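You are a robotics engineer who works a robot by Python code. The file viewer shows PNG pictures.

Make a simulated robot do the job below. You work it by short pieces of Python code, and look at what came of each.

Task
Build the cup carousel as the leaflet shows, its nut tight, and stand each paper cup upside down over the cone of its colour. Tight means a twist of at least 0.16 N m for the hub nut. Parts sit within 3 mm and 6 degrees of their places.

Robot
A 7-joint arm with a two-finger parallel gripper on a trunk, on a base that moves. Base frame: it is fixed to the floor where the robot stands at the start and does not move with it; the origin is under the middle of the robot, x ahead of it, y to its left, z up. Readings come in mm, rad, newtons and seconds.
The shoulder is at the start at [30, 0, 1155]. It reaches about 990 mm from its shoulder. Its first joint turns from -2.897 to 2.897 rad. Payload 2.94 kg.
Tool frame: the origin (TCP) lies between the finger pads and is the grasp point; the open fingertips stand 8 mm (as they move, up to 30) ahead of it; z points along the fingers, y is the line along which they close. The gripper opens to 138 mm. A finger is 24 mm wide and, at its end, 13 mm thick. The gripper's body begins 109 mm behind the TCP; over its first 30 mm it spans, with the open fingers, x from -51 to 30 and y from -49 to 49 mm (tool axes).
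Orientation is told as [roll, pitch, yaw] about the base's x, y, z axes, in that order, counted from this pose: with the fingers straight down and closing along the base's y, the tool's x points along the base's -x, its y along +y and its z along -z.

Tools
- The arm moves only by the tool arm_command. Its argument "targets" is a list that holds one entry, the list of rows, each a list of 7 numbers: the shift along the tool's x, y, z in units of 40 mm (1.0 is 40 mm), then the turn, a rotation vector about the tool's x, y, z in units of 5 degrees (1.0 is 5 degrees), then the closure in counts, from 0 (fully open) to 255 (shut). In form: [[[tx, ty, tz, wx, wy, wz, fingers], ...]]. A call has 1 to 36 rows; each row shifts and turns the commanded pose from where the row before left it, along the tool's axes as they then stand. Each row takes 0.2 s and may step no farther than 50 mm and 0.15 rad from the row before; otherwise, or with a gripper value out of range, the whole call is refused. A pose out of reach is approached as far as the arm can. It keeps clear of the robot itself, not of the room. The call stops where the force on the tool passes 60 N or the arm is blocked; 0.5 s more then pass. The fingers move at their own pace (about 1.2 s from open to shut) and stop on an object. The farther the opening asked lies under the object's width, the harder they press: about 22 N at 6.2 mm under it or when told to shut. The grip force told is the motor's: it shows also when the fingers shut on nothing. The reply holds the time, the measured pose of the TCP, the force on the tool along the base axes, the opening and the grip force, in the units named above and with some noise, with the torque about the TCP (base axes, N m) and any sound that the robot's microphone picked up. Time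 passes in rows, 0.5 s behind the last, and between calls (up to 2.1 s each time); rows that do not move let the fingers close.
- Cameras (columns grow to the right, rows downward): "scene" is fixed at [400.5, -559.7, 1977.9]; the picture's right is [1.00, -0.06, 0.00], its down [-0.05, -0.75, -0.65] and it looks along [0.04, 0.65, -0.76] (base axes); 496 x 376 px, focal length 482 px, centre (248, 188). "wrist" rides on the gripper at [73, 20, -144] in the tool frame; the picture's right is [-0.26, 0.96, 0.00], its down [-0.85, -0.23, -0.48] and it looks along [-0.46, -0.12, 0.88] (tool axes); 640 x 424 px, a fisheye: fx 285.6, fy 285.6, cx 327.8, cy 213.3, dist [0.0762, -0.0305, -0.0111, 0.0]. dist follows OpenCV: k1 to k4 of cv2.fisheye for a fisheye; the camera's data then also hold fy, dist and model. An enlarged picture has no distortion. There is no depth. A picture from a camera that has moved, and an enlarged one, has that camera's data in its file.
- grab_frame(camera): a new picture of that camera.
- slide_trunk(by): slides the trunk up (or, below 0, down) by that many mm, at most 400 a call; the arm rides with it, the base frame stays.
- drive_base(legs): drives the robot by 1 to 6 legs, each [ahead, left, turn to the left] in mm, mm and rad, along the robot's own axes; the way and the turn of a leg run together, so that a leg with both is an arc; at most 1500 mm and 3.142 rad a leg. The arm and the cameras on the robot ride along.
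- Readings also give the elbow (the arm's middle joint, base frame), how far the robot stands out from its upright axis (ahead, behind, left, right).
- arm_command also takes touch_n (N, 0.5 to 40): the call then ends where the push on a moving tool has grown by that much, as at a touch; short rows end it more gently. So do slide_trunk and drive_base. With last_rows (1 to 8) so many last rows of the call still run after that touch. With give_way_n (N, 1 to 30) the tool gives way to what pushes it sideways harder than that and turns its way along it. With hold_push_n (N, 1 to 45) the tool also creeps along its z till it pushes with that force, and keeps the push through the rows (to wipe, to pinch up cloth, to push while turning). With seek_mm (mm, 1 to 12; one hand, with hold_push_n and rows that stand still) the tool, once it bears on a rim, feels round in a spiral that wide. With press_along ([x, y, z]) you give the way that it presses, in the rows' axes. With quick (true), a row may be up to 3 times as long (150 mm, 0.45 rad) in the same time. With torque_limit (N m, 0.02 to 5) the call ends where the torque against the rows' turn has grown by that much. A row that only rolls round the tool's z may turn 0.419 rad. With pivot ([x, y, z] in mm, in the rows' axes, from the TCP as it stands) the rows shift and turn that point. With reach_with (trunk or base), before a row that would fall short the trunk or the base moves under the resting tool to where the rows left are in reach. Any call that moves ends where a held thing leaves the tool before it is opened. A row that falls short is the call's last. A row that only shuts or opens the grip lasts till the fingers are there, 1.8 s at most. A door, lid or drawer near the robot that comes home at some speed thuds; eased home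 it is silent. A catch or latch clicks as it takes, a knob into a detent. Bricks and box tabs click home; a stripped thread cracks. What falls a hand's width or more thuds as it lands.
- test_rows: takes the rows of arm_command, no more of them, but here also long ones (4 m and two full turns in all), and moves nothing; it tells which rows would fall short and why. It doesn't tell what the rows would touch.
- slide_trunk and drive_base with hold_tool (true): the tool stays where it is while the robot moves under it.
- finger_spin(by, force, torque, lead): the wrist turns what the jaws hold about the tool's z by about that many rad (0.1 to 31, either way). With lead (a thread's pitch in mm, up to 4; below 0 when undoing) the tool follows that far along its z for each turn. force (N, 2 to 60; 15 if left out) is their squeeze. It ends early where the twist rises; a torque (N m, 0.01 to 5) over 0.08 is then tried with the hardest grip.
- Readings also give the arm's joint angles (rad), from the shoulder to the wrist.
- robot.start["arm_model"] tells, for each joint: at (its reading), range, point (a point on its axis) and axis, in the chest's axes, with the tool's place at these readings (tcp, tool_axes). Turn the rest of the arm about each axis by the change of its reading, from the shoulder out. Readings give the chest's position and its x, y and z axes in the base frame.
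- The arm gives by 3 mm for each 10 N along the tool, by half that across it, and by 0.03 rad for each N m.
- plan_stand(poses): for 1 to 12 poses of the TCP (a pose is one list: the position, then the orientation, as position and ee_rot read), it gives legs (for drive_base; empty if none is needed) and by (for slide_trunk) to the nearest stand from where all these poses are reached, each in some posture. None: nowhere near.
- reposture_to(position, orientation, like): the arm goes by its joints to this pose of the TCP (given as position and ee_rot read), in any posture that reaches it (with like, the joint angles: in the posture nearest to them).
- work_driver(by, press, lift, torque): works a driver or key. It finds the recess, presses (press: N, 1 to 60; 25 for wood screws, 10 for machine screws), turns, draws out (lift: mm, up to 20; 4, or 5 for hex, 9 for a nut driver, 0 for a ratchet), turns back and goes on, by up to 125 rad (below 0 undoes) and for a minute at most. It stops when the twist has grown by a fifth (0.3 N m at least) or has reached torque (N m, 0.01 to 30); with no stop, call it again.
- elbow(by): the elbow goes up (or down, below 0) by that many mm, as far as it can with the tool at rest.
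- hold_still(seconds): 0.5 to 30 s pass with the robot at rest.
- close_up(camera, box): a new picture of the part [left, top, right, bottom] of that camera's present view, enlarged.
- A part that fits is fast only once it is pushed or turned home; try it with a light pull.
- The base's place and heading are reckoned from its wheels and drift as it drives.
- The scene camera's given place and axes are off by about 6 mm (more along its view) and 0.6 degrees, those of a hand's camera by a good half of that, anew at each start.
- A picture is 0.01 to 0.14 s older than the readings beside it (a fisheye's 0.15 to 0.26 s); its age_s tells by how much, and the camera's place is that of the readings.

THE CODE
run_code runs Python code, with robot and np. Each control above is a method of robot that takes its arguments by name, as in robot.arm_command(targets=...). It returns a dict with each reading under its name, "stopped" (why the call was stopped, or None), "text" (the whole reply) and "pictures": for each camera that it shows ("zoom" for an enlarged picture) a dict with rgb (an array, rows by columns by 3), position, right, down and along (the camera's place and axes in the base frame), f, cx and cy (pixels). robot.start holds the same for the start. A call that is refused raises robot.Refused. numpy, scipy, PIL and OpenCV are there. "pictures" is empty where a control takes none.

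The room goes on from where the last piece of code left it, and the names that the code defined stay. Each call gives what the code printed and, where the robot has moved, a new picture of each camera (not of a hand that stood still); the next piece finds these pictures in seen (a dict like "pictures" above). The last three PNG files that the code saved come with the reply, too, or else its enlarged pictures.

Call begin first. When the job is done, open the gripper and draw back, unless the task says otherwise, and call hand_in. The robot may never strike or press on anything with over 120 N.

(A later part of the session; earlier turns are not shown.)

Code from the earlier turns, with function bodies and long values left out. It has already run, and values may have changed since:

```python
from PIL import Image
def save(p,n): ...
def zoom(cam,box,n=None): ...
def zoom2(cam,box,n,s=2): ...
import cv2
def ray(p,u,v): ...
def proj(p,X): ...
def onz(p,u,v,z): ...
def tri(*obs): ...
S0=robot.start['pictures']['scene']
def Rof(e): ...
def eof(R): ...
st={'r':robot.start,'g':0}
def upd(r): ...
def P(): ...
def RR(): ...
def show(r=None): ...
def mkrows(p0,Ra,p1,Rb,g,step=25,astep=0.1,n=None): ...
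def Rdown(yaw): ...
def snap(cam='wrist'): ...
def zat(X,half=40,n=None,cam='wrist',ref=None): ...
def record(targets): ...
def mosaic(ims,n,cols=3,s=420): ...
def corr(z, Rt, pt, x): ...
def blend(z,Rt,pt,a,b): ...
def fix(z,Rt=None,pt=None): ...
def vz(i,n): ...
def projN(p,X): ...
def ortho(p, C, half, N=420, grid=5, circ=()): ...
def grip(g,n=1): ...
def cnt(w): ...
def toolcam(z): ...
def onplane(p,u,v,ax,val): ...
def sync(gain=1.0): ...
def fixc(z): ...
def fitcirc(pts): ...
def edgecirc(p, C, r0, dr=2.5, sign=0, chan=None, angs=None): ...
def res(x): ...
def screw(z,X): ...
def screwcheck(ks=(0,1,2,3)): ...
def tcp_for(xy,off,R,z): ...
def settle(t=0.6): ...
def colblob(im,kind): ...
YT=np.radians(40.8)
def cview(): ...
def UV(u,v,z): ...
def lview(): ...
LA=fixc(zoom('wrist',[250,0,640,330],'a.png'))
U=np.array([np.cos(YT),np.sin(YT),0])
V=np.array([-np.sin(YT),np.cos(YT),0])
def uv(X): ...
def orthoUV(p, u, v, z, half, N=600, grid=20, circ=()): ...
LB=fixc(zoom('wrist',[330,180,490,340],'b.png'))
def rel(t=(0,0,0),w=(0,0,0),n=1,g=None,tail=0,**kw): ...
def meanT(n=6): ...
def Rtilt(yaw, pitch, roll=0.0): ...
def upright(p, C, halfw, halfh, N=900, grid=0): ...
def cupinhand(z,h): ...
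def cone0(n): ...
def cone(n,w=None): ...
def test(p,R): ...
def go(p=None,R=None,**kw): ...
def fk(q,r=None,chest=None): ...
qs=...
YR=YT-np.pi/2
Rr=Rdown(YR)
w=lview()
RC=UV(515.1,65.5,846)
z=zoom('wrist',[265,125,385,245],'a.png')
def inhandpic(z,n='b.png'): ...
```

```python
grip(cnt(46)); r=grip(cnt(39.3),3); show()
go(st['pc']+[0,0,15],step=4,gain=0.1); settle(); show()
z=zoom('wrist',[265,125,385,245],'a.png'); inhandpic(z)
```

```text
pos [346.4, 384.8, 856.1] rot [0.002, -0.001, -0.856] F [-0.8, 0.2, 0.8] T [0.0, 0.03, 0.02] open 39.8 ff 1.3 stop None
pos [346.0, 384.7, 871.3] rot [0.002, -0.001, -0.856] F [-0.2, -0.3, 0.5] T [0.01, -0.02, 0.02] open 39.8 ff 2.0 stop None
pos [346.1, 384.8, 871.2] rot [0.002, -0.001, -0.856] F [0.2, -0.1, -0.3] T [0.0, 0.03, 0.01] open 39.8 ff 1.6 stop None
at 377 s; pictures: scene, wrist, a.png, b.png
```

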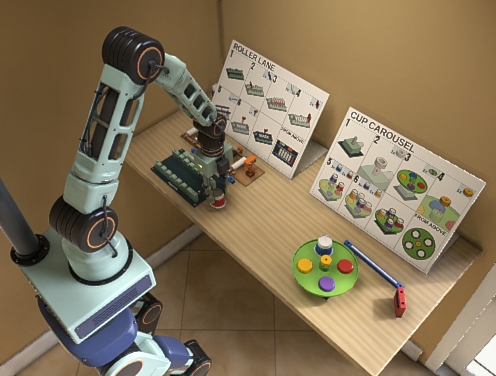

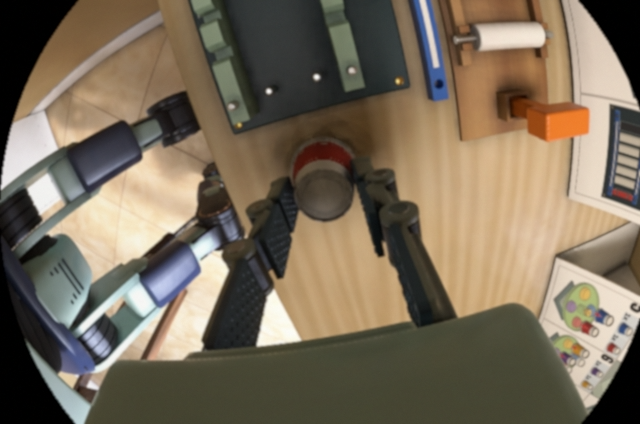

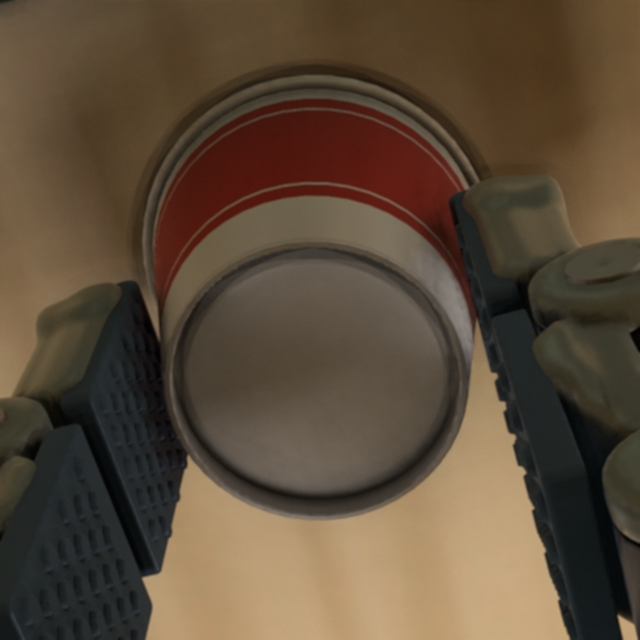

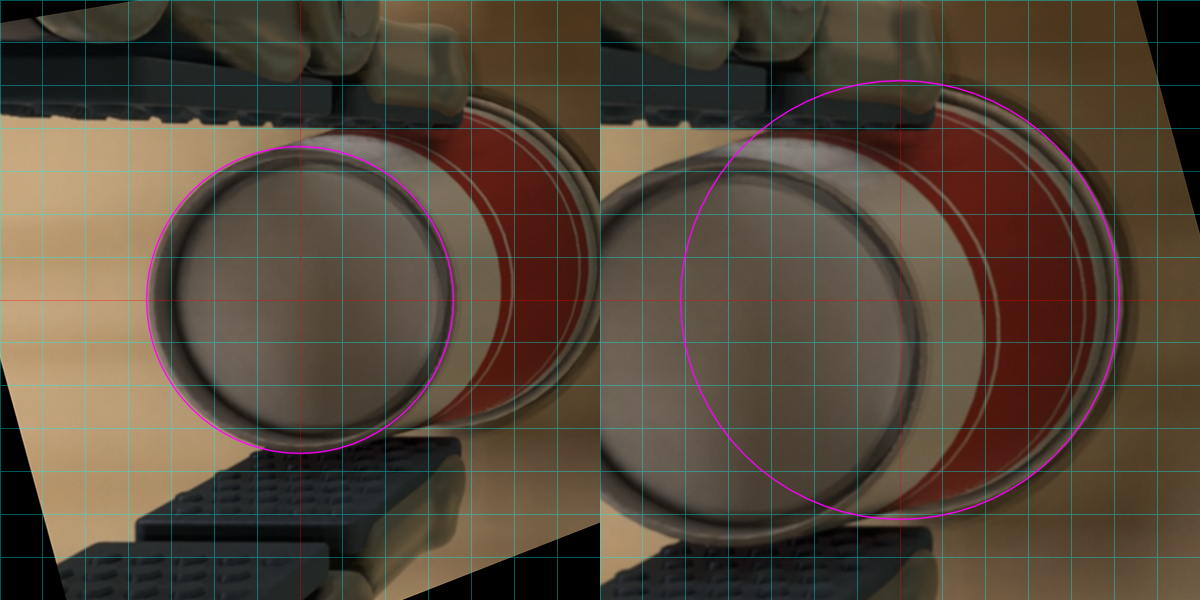

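```python
go(UV(515,50,985),Rr,step=12,gain=0.2)
YC=np.radians(-10); Rc_=Rdown(YC); d=np.array([np.cos(YC),np.sin(YC),0])
go(cone0('red')+d*62+[0,0,131],Rc_,step=18)
go(cone0('red')+d*62+[0,0,111],Rc_,step=10); settle(); print(st['r']['joint angles'])
for n in ('red','pur','yel'): 
    c,z=cone(n); print(n,cone0(n).round(1),c)
    if n=='red': cb=c[0]; Image.fromarray(ortho(z,cb,30,N=600,circ=(c[1],))).save('a.png')
z=zoom('wrist',[265,125,385,245]); inhandpic(z)
```

```text
pos [357.2, 373.4, 981.9] rot [0.004, 0.001, -0.856] F [0.0, 0.0, 0.7] T [-0.02, 0.01, -0.02] open 39.8 ff 2.1 stop None
pos [741.6, 93.9, 984.7] rot [-0.002, -0.003, -0.178] F [1.2, 0.3, 0.0] T [-0.01, -0.01, -0.01] open 39.8 ff 1.6 stop None
pos [743.4, 95.5, 964.2] rot [-0.002, -0.003, -0.178] F [0.1, -0.1, -0.2] T [0.0, 0.01, 0.0] open 39.8 ff 2.2 stop None
[0.672, 1.018, 0.002, 0.881, -0.003, 1.239, 0.206]
red [682.2 105.6 854. ] (array([682.43, 106.19, 854.  ]), np.float64(22.24), 0.05, 90)
pur [625.5  57.6 854. ] (array([624.81,  57.12, 854.  ]), np.float64(22.23), 0.05, 60)
yel [577.5 114.2 854. ] (array([578.02, 113.97, 854.  ]), np.float64(17.49), 0.0, 77)
at 387 s; pictures: scene, wrist, a.png, b.png
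```

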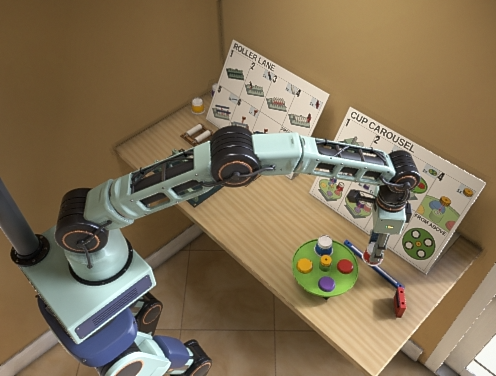

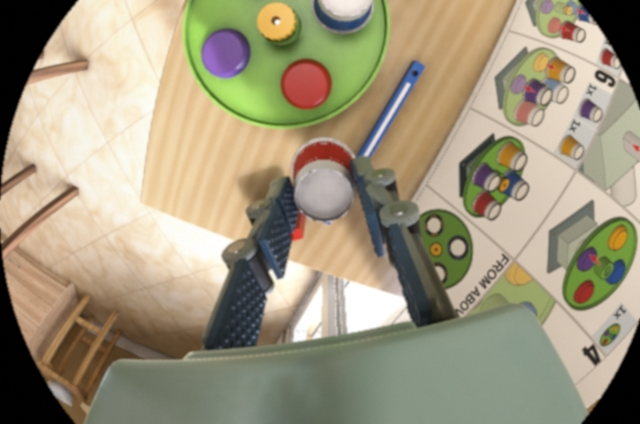

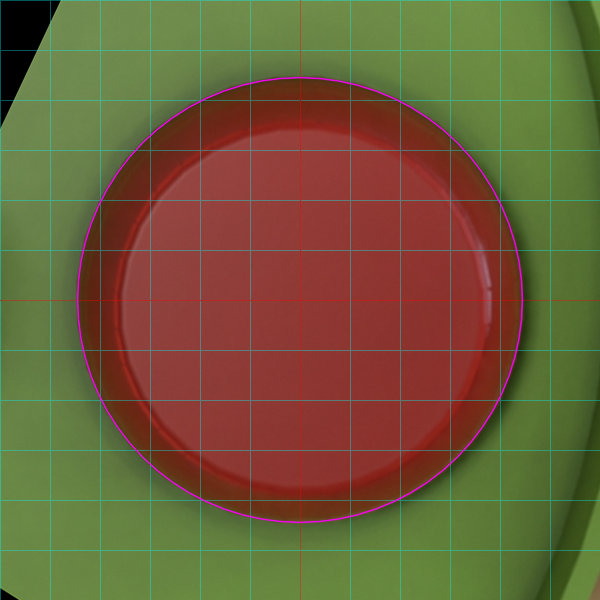

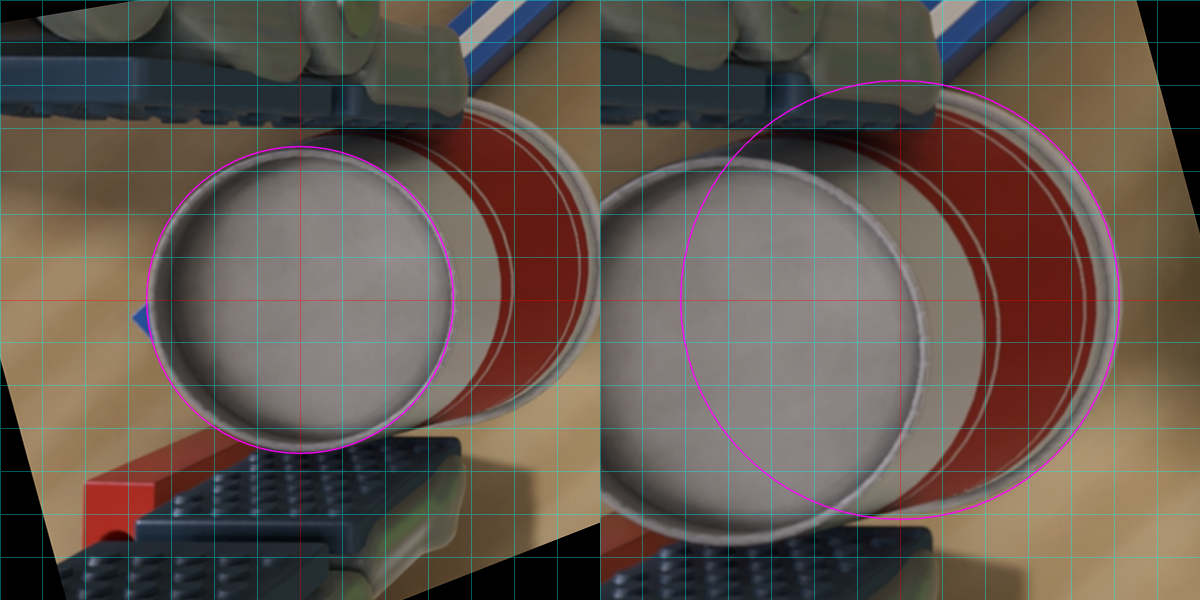

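```python
pt=tcp_for(cb[:2],(0.4,0.1),Rc_,960); go(pt,Rc_,step=12,gain=0)
pt[2]=924; go(pt,Rc_,step=6,gain=0)
pt[2]=902
r=go(pt,Rc_,step=0.7,touch_n=1.5,gain=0); settle(); show()
z=zoom('wrist',[265,125,385,245],'a.png')
zoom2('scene',[300,220,375,295],'c.png',1)
```

```text
pos [683.2, 105.4, 959.6] rot [-0.001, 0.002, -0.177] F [-0.4, -0.9, 0.4] T [0.0, -0.01, 0.02] open 39.8 ff 1.7 stop None
pos [683.2, 107.4, 923.9] rot [-0.001, 0.004, -0.177] F [0.3, 1.2, -0.1] T [-0.03, 0.0, -0.04] open 39.8 ff 1.5 stop None
pos [682.6, 106.0, 907.3] rot [-0.001, 0.004, -0.177] F [0.5, -1.3, 0.5] T [0.01, 0.0, 0.0] open 39.8 ff 1.6 stop stopped in row 27: the force on the tool changed by as much as was asked; the commanded pose now lies on the row's line, as far along as the tool got
pos [682.6, 106.0, 907.3] rot [-0.001, 0.004, -0.177] F [-0.1, 0.5, -0.6] T [0.0, -0.01, -0.01] open 39.8 ff 1.2 stop None
at 396 s; pictures: scene, wrist, a.png, c.png
```

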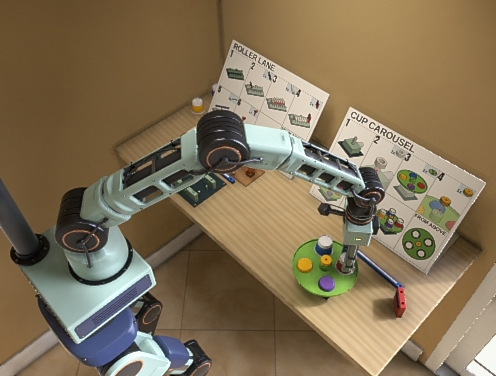

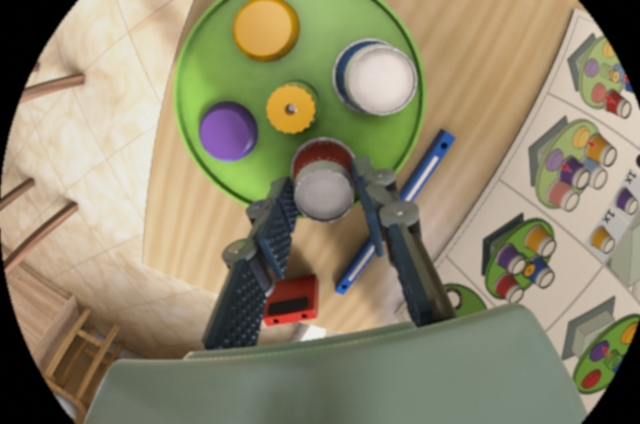

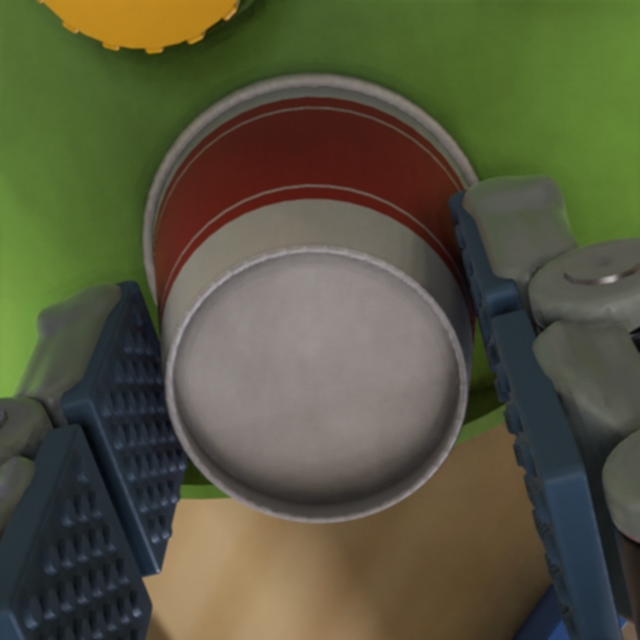

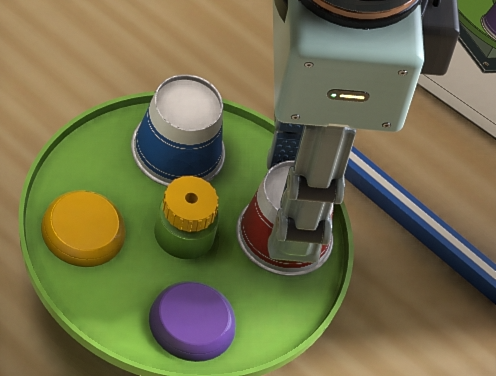

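```python
grip(cnt(54))
go(st['pc']+[0,0,70],step=8,gain=0.4); settle()
zoom2('scene',[285,220,375,305],'c.png',1)
go(UV(480,-300,1100),Rdown(0.0),g=cnt(56)); settle()
gv=[]
for y in (0.0,np.pi/2):
    go(UV(480,-300,1100),Rdown(y)); settle()
    S=snap('scene'); c=proj(S,st['pc']+[0,0,140])
    z=zoom('scene',[int(c[0]-80),int(c[1]-90),int(c[0]+80),int(c[1]+70)]); gv.append((z,st['pc'].copy(),st['Rc'].copy(),st['r']))
    print(z['rgb'].shape)
Image.fromarray(np.hstack([cv2.resize(np.asarray(g[0]['rgb']),None,fx=1.8,fy=1.8,interpolation=cv2.INTER_CUBIC) for g in gv])).save('a.png')
```

```text
pos [682.2, 108.0, 976.6] rot [-0.001, 0.002, -0.177] F [1.1, -1.0, 0.3] T [-0.02, 0.0, 0.0] open 54.0 ff 0.1 stop None
pos [559.7, 87.2, 1100.0] rot [0.002, -0.008, 0.006] F [0.2, -0.3, -0.1] T [0.0, 0.04, 0.0] open 55.7 ff 0.0 stop None
pos [559.9, 85.9, 1099.6] rot [0.002, 0.003, 0.005] F [-0.7, 0.8, 0.4] T [-0.01, -0.01, -0.01] open 55.7 ff 0.1 stop None
(376, 496, 3)
pos [560.3, 84.6, 1099.6] rot [0.003, -0.001, 1.571] F [-1.3, -0.7, -0.9] T [-0.01, 0.01, 0.02] open 55.7 ff 0.1 stop None
(376, 496, 3)
at 408 s; pictures: scene, wrist, c.png, a.png
```

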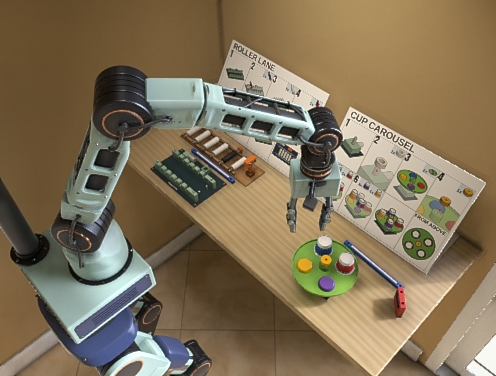

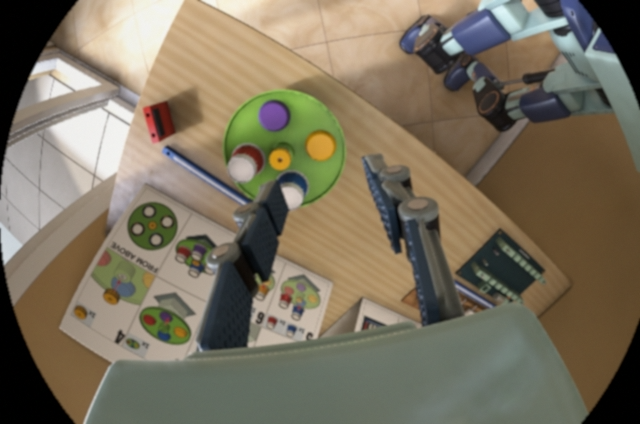

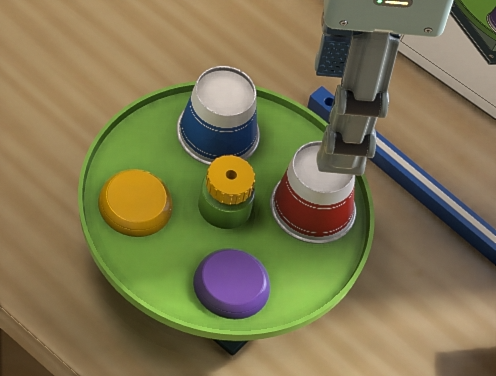

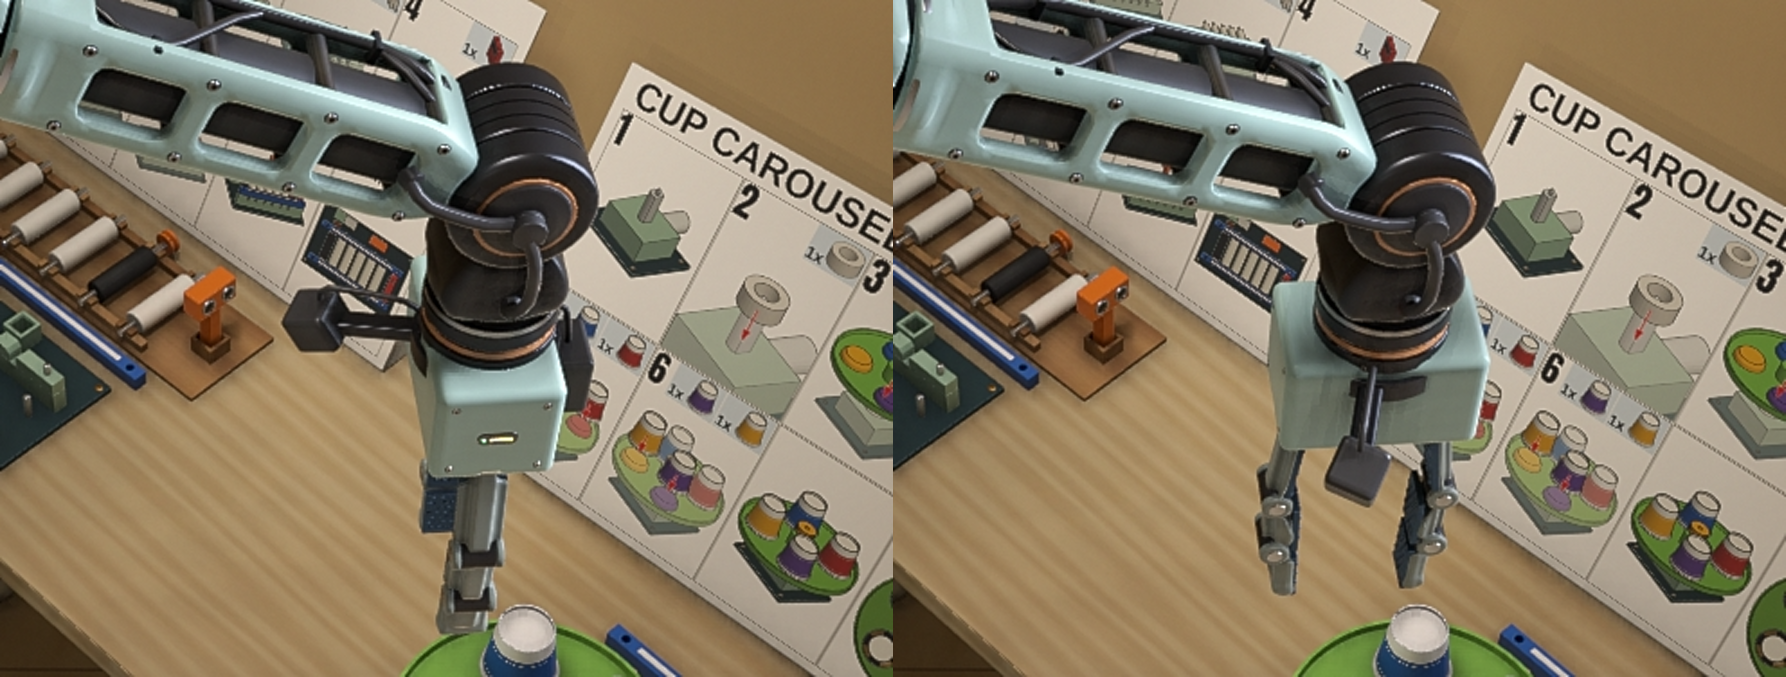

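```python
go(UV(520,0,1050),Rdown(YT))
kv=[]
def kview():
    settle(); w=fixc(snap()); kv.append(dict(w=w,z=fixc(zoom('wrist',[215,80,435,300])))); print(st['r']['joint angles'],uv(np.array(st['r']['elbow'])))
go(UV(620,300,1000),Rtilt(YT+0.45,0.6),g=cnt(110)); kview()
go(UV(660,400,950),Rtilt(YT+0.26,0.8),g=cnt(90),step=15); kview()
save(kv[0]['z'],'a.png');save(kv[1]['z'],'b.png');save(kv[0]['w'],'c.png')
```

```text
pos [393.8, 338.8, 1050.7] rot [-0.006, -0.001, 0.714] F [0.3, -0.3, 0.9] T [0.01, -0.01, -0.03] open 55.7 ff 0.1 stop None
pos [270.9, 629.5, 1000.5] rot [0.0, -0.599, 1.162] F [1.0, -0.8, 0.2] T [0.02, 0.01, -0.04] open 109.5 ff 0.0 stop None
[-0.49, 0.431, 0.08, 2.009, -0.684, 0.134, 0.744] [ 270.4   92.5 1473.2]
pos [237.0, 732.3, 951.1] rot [0.008, -0.8, 0.974] F [-0.2, 0.3, -0.3] T [0.03, -0.01, 0.04] open 89.5 ff 0.0 stop None
[-1.271, 0.853, -0.679, 1.794, -0.419, -0.068, 1.108] [ 217.1  275.7 1374.7]
at 417 s; pictures: scene, wrist, a.png, b.png, c.png
```

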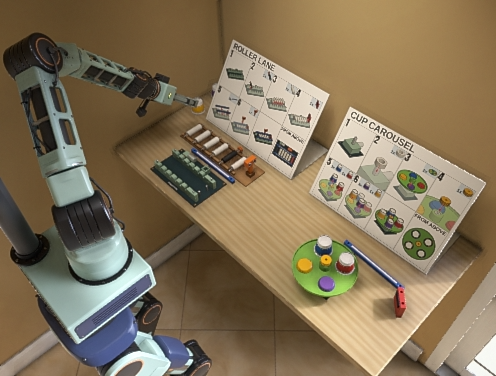

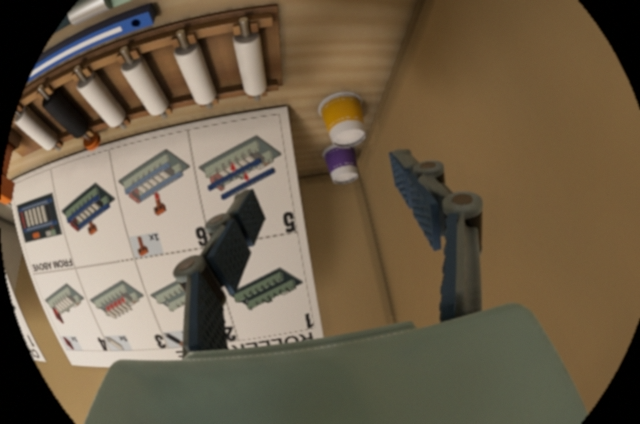

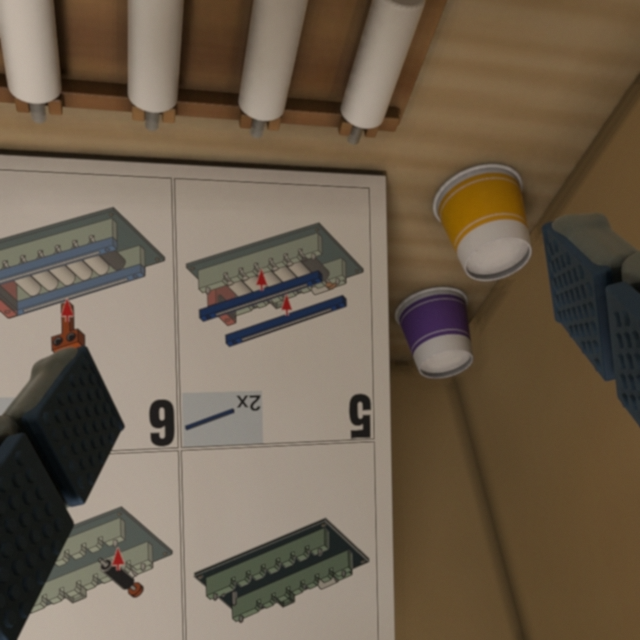

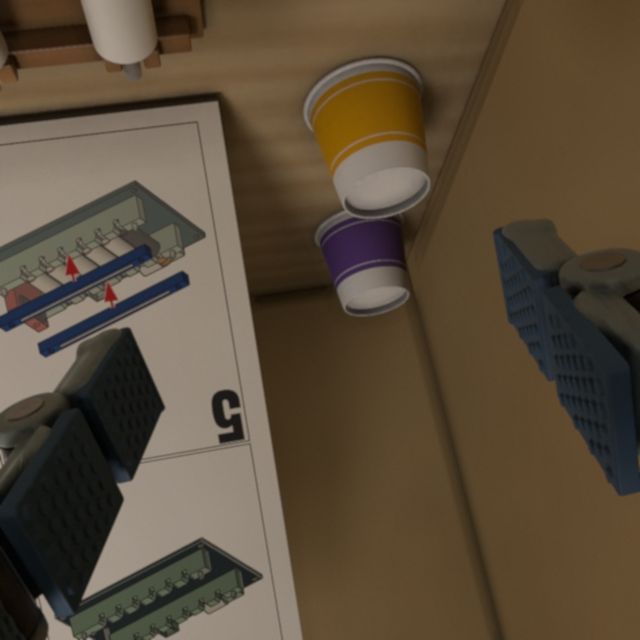

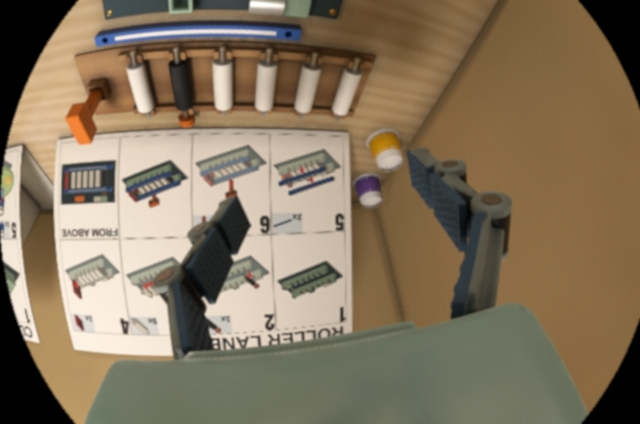

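```python
A,B=kv[0]['z'],kv[1]['z']
for n,a,b in [('leaf corner',(385,175),(218,101)),('leaf mid',(374,442),(251,443)),('leaf pic',(368,560),(262,577)),('ytop',(496,257),(386,193)),('ptop',(446,362),(377,300))]:
    X,e=tri((A,*a),(B,*b)); print(n,uv(X),e)
def planline(p,q):
    o,d=ray(p,*q); o=np.array([o@U,o@V]); d=np.array([d@U,d@V]); return o,d/np.linalg.norm(d)
for p,qs_ in [(A,[(455,385),(487,510),(522,638)]),(B,[(418,320),(460,480),(503,638)]),(LB,[(305,470),(335,545)])]:
    for q in qs_:
        o,d=planline(p,q); print(o.round(0),[round(o[1]+d[1]/d[0]*(u-o[0]),1) for u in (945,960,975)])
for q in [(505,0),(470,105),(425,215),(522,0),(480,115),(430,230),(260,293),(320,286)]: print(q,uv(onz(B,*q,800)))
print('scene top corner', uv(tri((S0,233,40),(LA,100,472))[0]))
Image.fromarray(np.vstack([np.hstack([orthoUV(p,820,462,zz,95,N=600,grid=10) for zz in (801.5,846)]) for p in (A,B)])).save('a.png')
```

```text
leaf corner [749.6 394.3 806. ] [0.1, 0.1]
leaf mid [820.2 386.3 925. ] [0.3, 0.3]
leaf pic [849.5 381.5 979. ] [0.0, 0.0]
ytop [765.6 454.8 845.2] [0.4, 0.4]
ptop [870.6 466.2 846.9] [0.0, 0.0]
[483. 257.] [np.float64(508.9), np.float64(517.0), np.float64(525.2)]
[483. 257.] [np.float64(508.1), np.float64(516.2), np.float64(524.4)]
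[483. 257.] [np.float64(508.9), np.float64(517.1), np.float64(525.3)]
[506. 380.] [np.float64(507.1), np.float64(511.5), np.float64(515.8)]
[506. 380.] [np.float64(508.6), np.float64(513.0), np.float64(517.4)]
[506. 380.] [np.float64(510.7), np.float64(515.2), np.float64(519.6)]
[526. 366.] [np.float64(508.7), np.float64(513.8), np.float64(518.9)]
[526. 366.] [np.float64(510.0), np.float64(515.1), np.float64(520.3)]
(505, 0) [719.6 503.1 800. ]
(470, 105) [778.3 505.5 800. ]
(425, 215) [871.2 504.3 800. ]
(522, 0) [720.4 510.  800. ]
(480, 115) [786.3 512.5 800. ]
(430, 230) [889.8 511.2 800. ]
(260, 293) [942.5 410.2 800. ]
(320, 286) [945.2 449.3 800. ]
scene top corner [ 696.8  158.5 1181.5]
at 417 s; pictures: a.png
```

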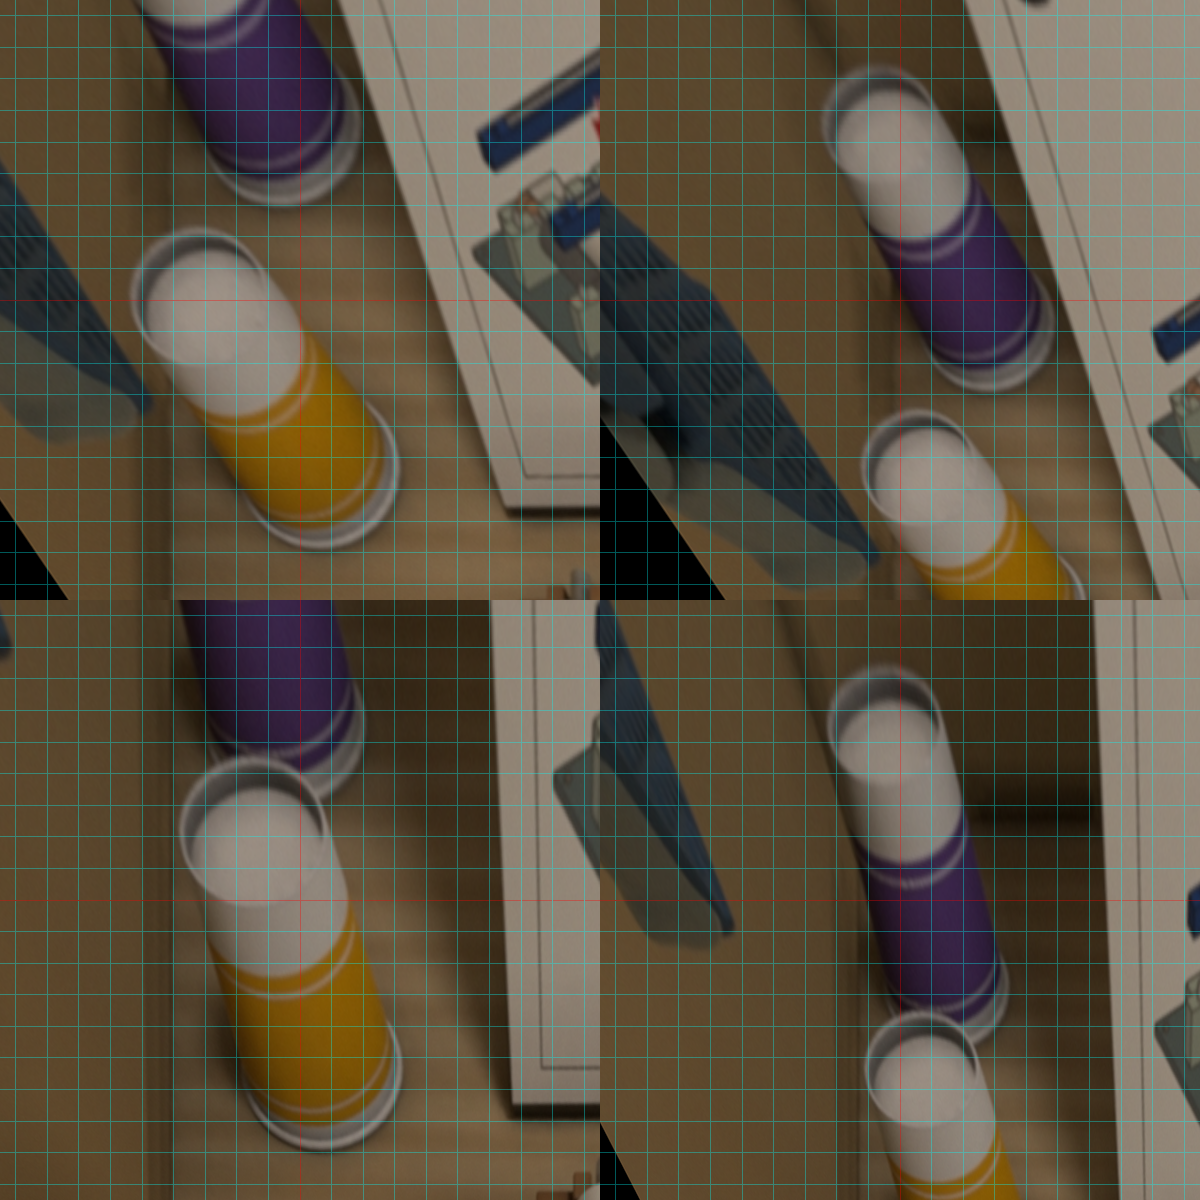

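```python
TH=np.radians(50);PS=np.radians(16);Gt=np.array([0,0,29.])
Rk=Rtilt(YT+PS,TH)
def Gp(u,v,z,R=None): return UV(u,v,z)-(Rk if R is None else R)@Gt
print(test(Gp(766.5,455,862),Rk)); print(test(Gp(874,467,832),Rk))
def info(): print('G',uv(st['pc']+st['Rc']@Gt),'read',uv(P()+RR()@Gt),st['r']['joint angles'],'elbow',uv(np.array(st['r']['elbow'])))
go(Gp(700,430,900),Rk,g=cnt(48),step=10,gain=0.2); info()
go(Gp(730,450,872),Rk,step=5,touch_n=3,gain=0.2); settle(); info()
z=fixc(zoom('wrist',[255,100,395,240],'a.png'))
Image.fromarray(np.hstack([orthoUV(z,766.5,455,zz,45,N=600,grid=5,circ=(r_,)) for zz,r_ in ((846,17.9),(801.5,25.6))])).save('b.png')
zoom2('scene',[120,50,240,150],'c.png')
```

```text
every row is in reach
every row is in reach
pos [237.0, 763.7, 920.0] rot [0.004, -0.874, 0.993] F [0.2, 0.1, -0.2] T [-0.02, -0.02, 0.03] open 48.2 ff 0.1 stop None
G [700.  429.9 900.3] read [699.8 429.5 901.4] [-1.326, 1.037, -0.764, 1.709, -0.319, -0.159, 1.147] elbow [ 211.2  314.6 1321. ]
pos [247.8, 798.2, 890.8] rot [0.004, -0.873, 0.991] F [0.2, -0.1, 0.0] T [0.0, -0.02, 0.0] open 48.2 ff 0.0 stop None
G [730.1 449.7 872. ] read [730.3 448.4 872.3] [-1.241, 1.133, -0.71, 1.541, -0.311, -0.113, 1.148] elbow [ 242.4  322.2 1287. ]
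at 421 s; pictures: scene, wrist, a.png, b.png, c.png
```

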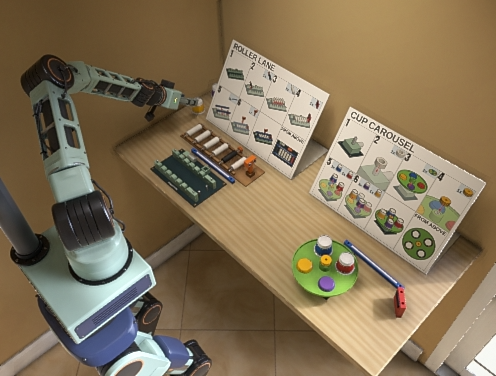

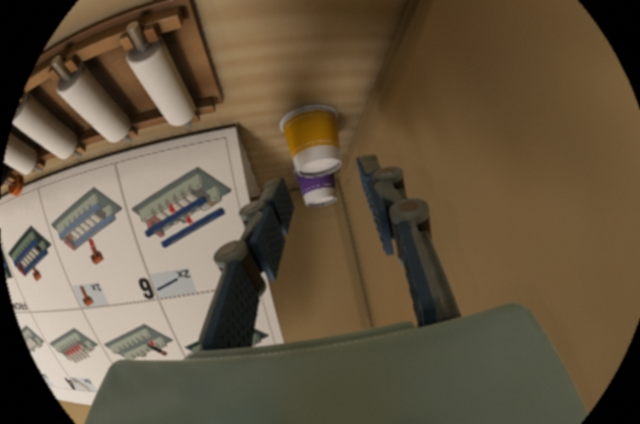

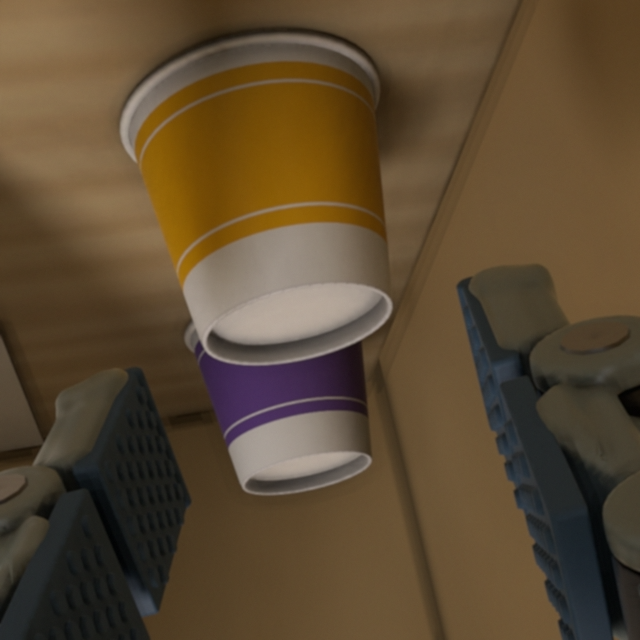

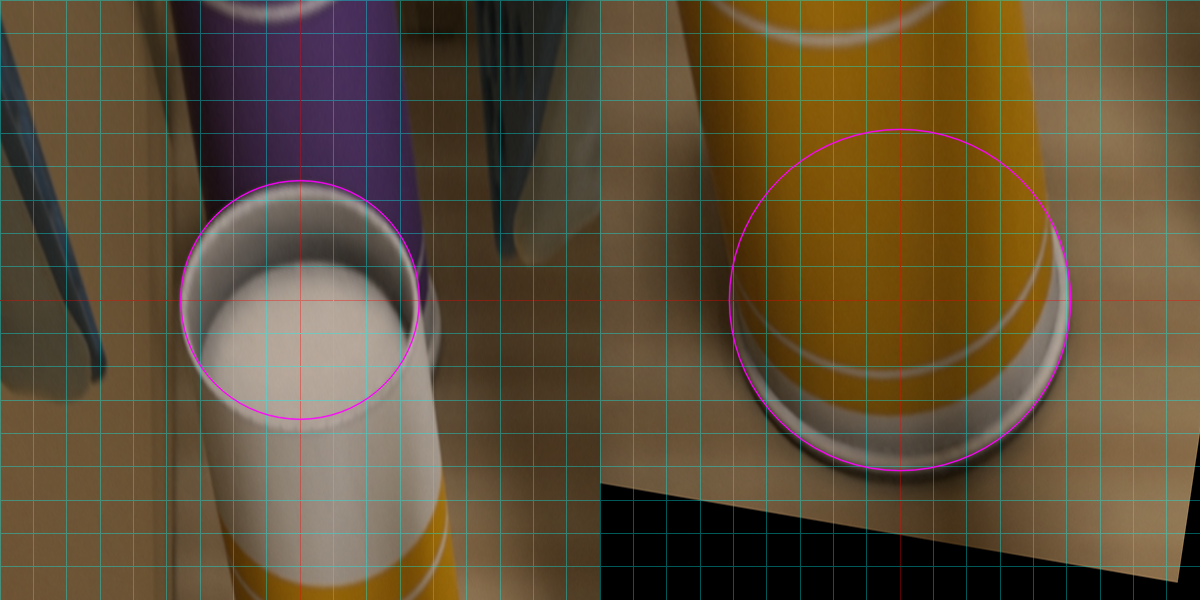

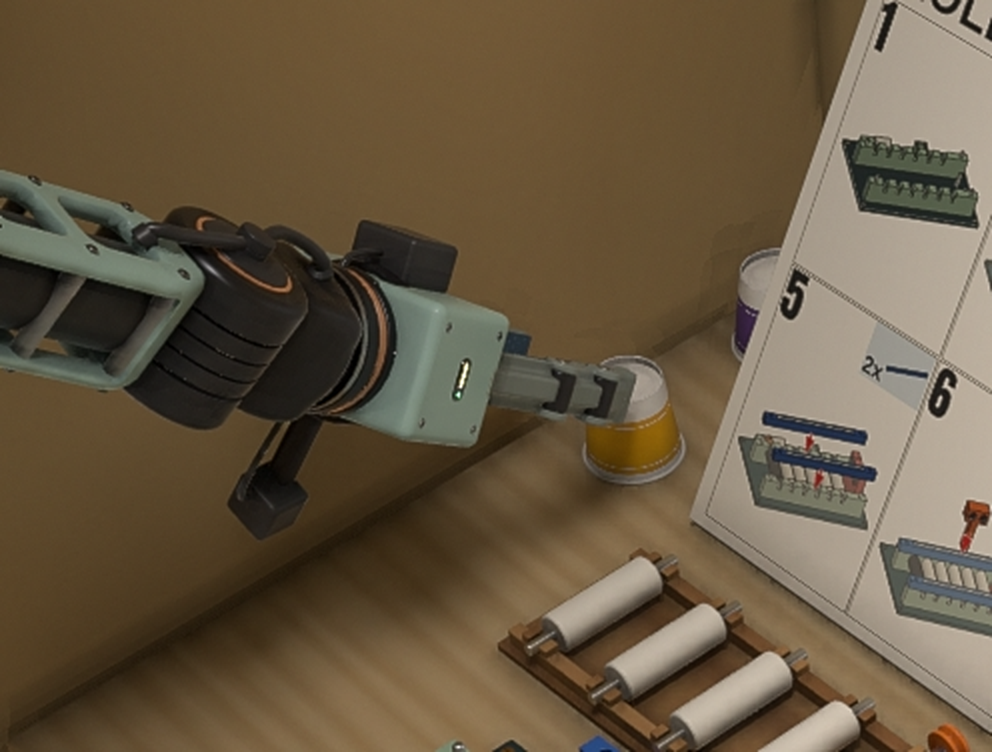

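```python
for q in [(383,375),(410,500),(440,638)]:
    o,d=planline(z,q); print(o.round(0),[round(o[1]+d[1]/d[0]*(u-o[0]),1) for u in (945,960,975)])
r=go(Gp(767,455,866),Rk,step=4,touch_n=2,gain=0.1); info()
if not r['stopped']:
    r=go(Gp(767,455,831),Rk,step=2,touch_n=2,gain=0.1); settle(); info()
z=fixc(zoom('wrist',[255,110,395,250],'a.png'))
Image.fromarray(np.hstack([orthoUV(z,767,455,zz,45,N=600,grid=5,circ=(r_,)) for zz,r_ in ((846,17.9),(801.5,25.6))])).save('b.png')
zoom2('scene',[130,55,240,145],'c.png')
```

```text
[553. 420.] [np.float64(509.8), np.float64(513.2), np.float64(516.6)]
[553. 420.] [np.float64(509.2), np.float64(512.6), np.float64(516.0)]
[553. 420.] [np.float64(508.7), np.float64(512.1), np.float64(515.5)]
pos [269.3, 828.6, 885.0] rot [0.002, -0.873, 0.985] F [-0.1, 0.4, 0.2] T [-0.02, 0.0, -0.02] open 48.2 ff 0.0 stop None
G [767.  455.2 866. ] read [766.7 457.3 866.4] [-1.126, 1.171, -0.637, 1.386, -0.339, -0.042, 1.122] elbow [ 279.7  307.5 1274.3]
pos [268.9, 825.7, 850.6] rot [0.002, -0.873, 0.985] F [0.1, 0.5, -0.1] T [0.02, 0.0, 0.0] open 48.2 ff 0.2 stop None
G [766.7 455.  831.1] read [764.5 455.3 832.1] [-1.14, 1.258, -0.667, 1.358, -0.293, -0.077, 1.141] elbow [ 279.5  317.2 1241.9]
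at 428 s; pictures: scene, wrist, a.png, b.png, c.png
```

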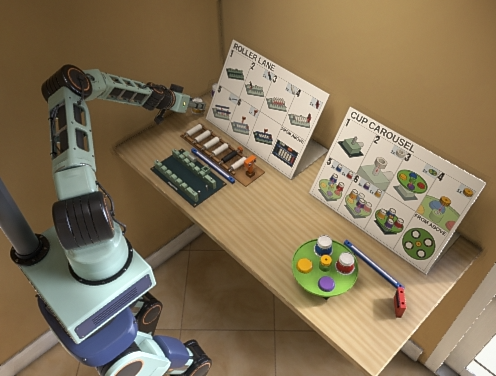

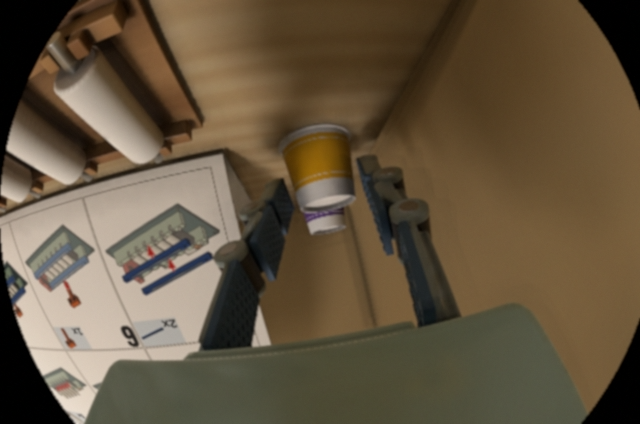

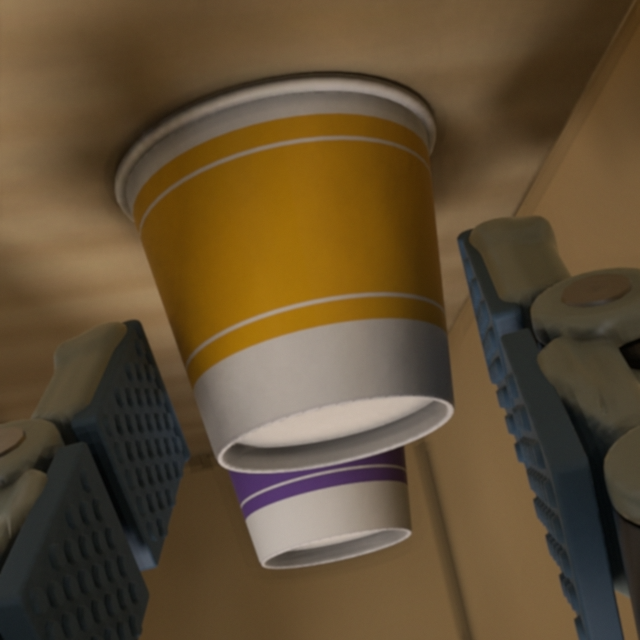

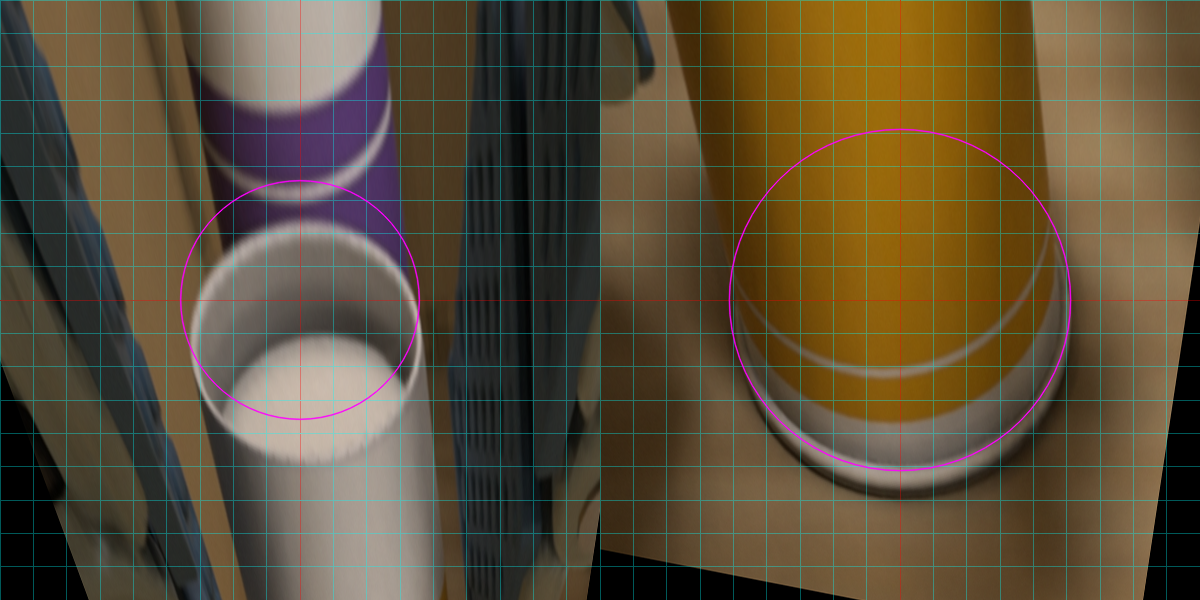

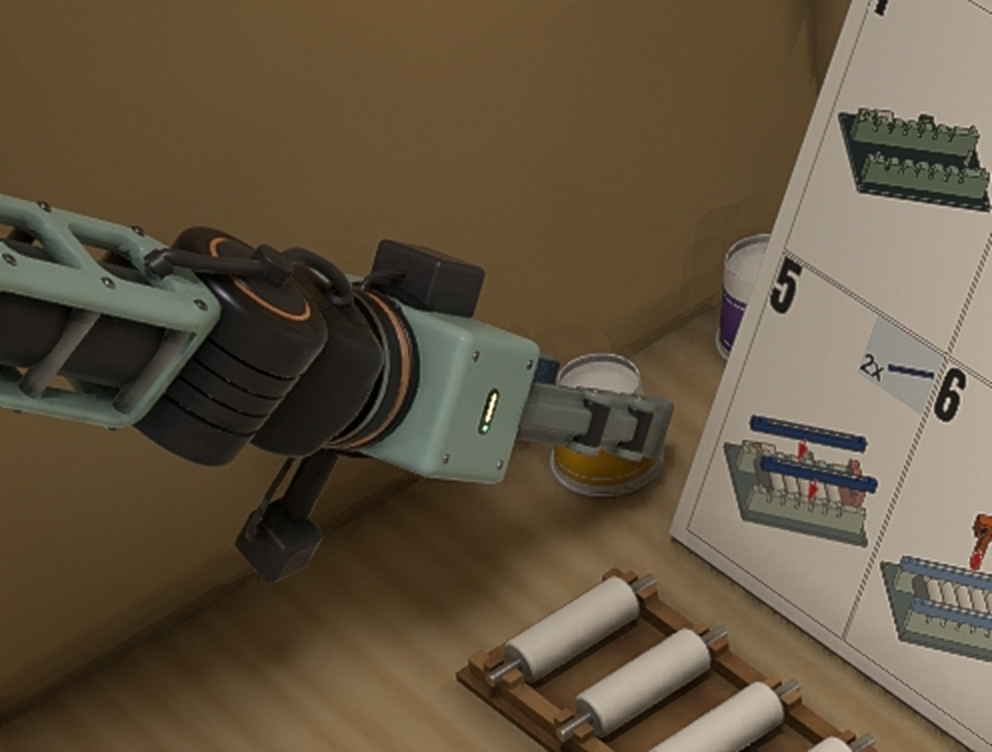

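```python
r=grip(cnt(38.5),4); show()
zk0=zoom('wrist',[255,110,395,250],'b.png')
if r['finger_force']>0.8:
    go(st['pc']+[0,0,12],step=3,gain=0.1); settle(); show()
    z=zoom('wrist',[255,110,395,250],'a.png')
```

```text
pos [271.1, 826.3, 851.5] rot [0.002, -0.873, 0.985] F [-1.1, 0.1, 0.0] T [0.0, -0.01, 0.0] open 39.5 ff 1.7 stop None
pos [269.9, 827.6, 861.8] rot [0.002, -0.873, 0.985] F [-0.7, 0.0, -0.2] T [0.01, 0.01, 0.03] open 39.5 ff 1.5 stop None
pos [270.0, 827.9, 862.4] rot [0.002, -0.873, 0.985] F [0.2, -0.4, 0.0] T [0.03, 0.01, 0.01] open 39.5 ff 1.8 stop None
at 431 s; pictures: scene, wrist, b.png, a.png
```

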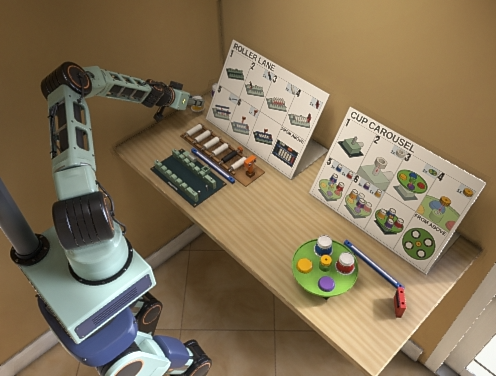

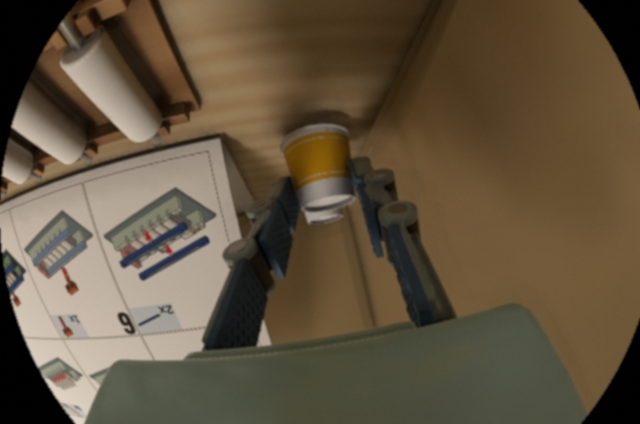

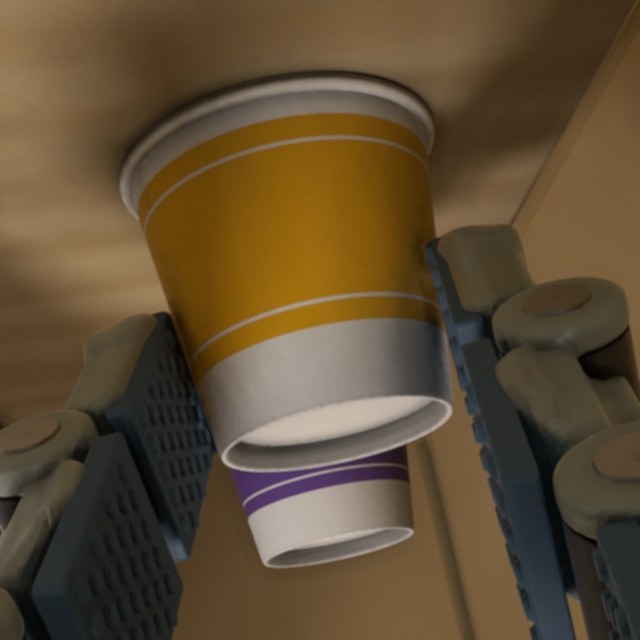

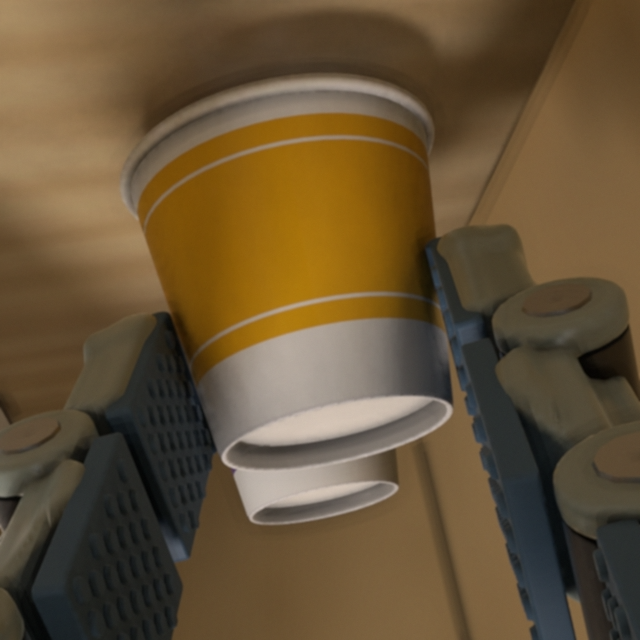

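```python
go(Gp(750,450,865),Rk,step=6,gain=0.1); info()
go(Gp(680,435,875),Rk,step=10,gain=0.2); info()
go(Gp(575,420,870),Rk,step=10,gain=0.2); info()
go(Gp(575,420,838),Rk,step=5,gain=0.2); info()
r=go(Gp(575,420,826),Rk,step=0.6,touch_n=1.5,gain=0); settle(); info()
z=zoom('wrist',[255,110,395,250],'a.png')
```

```text
pos [262.1, 812.2, 884.9] rot [0.002, -0.873, 0.985] F [0.3, -0.3, 0.9] T [-0.02, 0.03, 0.0] open 39.5 ff 1.6 stop None
G [750.1 450.  865.1] read [750.5 449.6 866.3] [-1.18, 1.159, -0.677, 1.466, -0.3, -0.086, 1.117] elbow [ 260.9  313.3 1277.6]
pos [219.9, 755.1, 893.9] rot [0.005, -0.872, 0.98] F [-0.1, 0.3, -0.8] T [0.03, -0.02, 0.0] open 39.5 ff 1.6 stop None
G [680.2 434.8 875. ] read [681.2 433.9 875.2] [-1.407, 1.112, -0.815, 1.733, -0.305, -0.187, 1.241] elbow [ 191.1  333.3 1294.9]
pos [149.0, 675.6, 887.9] rot [0.004, -0.874, 0.983] F [0.5, -1.5, 0.4] T [-0.03, -0.01, 0.02] open 39.5 ff 1.7 stop None
G [575.1 420.  869.9] read [575.6 420.1 869.3] [-1.717, 1.114, -0.915, 2.018, -0.126, -0.264, 1.244] elbow [  89.9  339.4 1297.2]
pos [149.1, 675.5, 855.4] rot [-0.007, -0.877, 1.0] F [-0.1, 0.5, 0.0] T [0.03, 0.0, 0.03] open 39.5 ff 1.6 stop None
G [575.1 420.  837.8] read [575.7 420.1 836.9] [-1.721, 1.216, -0.908, 1.991, -0.113, -0.302, 1.307] elbow [  88.3  351.5 1264.6]
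pos [148.5, 674.7, 850.4] rot [-0.007, -0.877, 1.0] F [0.3, -0.2, 0.2] T [-0.03, 0.0, 0.02] open 39.5 ff 1.5 stop stopped in row 11: the force on the tool changed by as much as was asked; the commanded pose now lies on the row's line, as far along as the tool got
G [574.7 419.8 831.9] read [574.8 419.8 831.9] [-1.721, 1.229, -0.904, 1.99, -0.103, -0.307, 1.309] elbow [  88.6  354.4 1257.8]
at 442 s; pictures: scene, wrist, a.png
```

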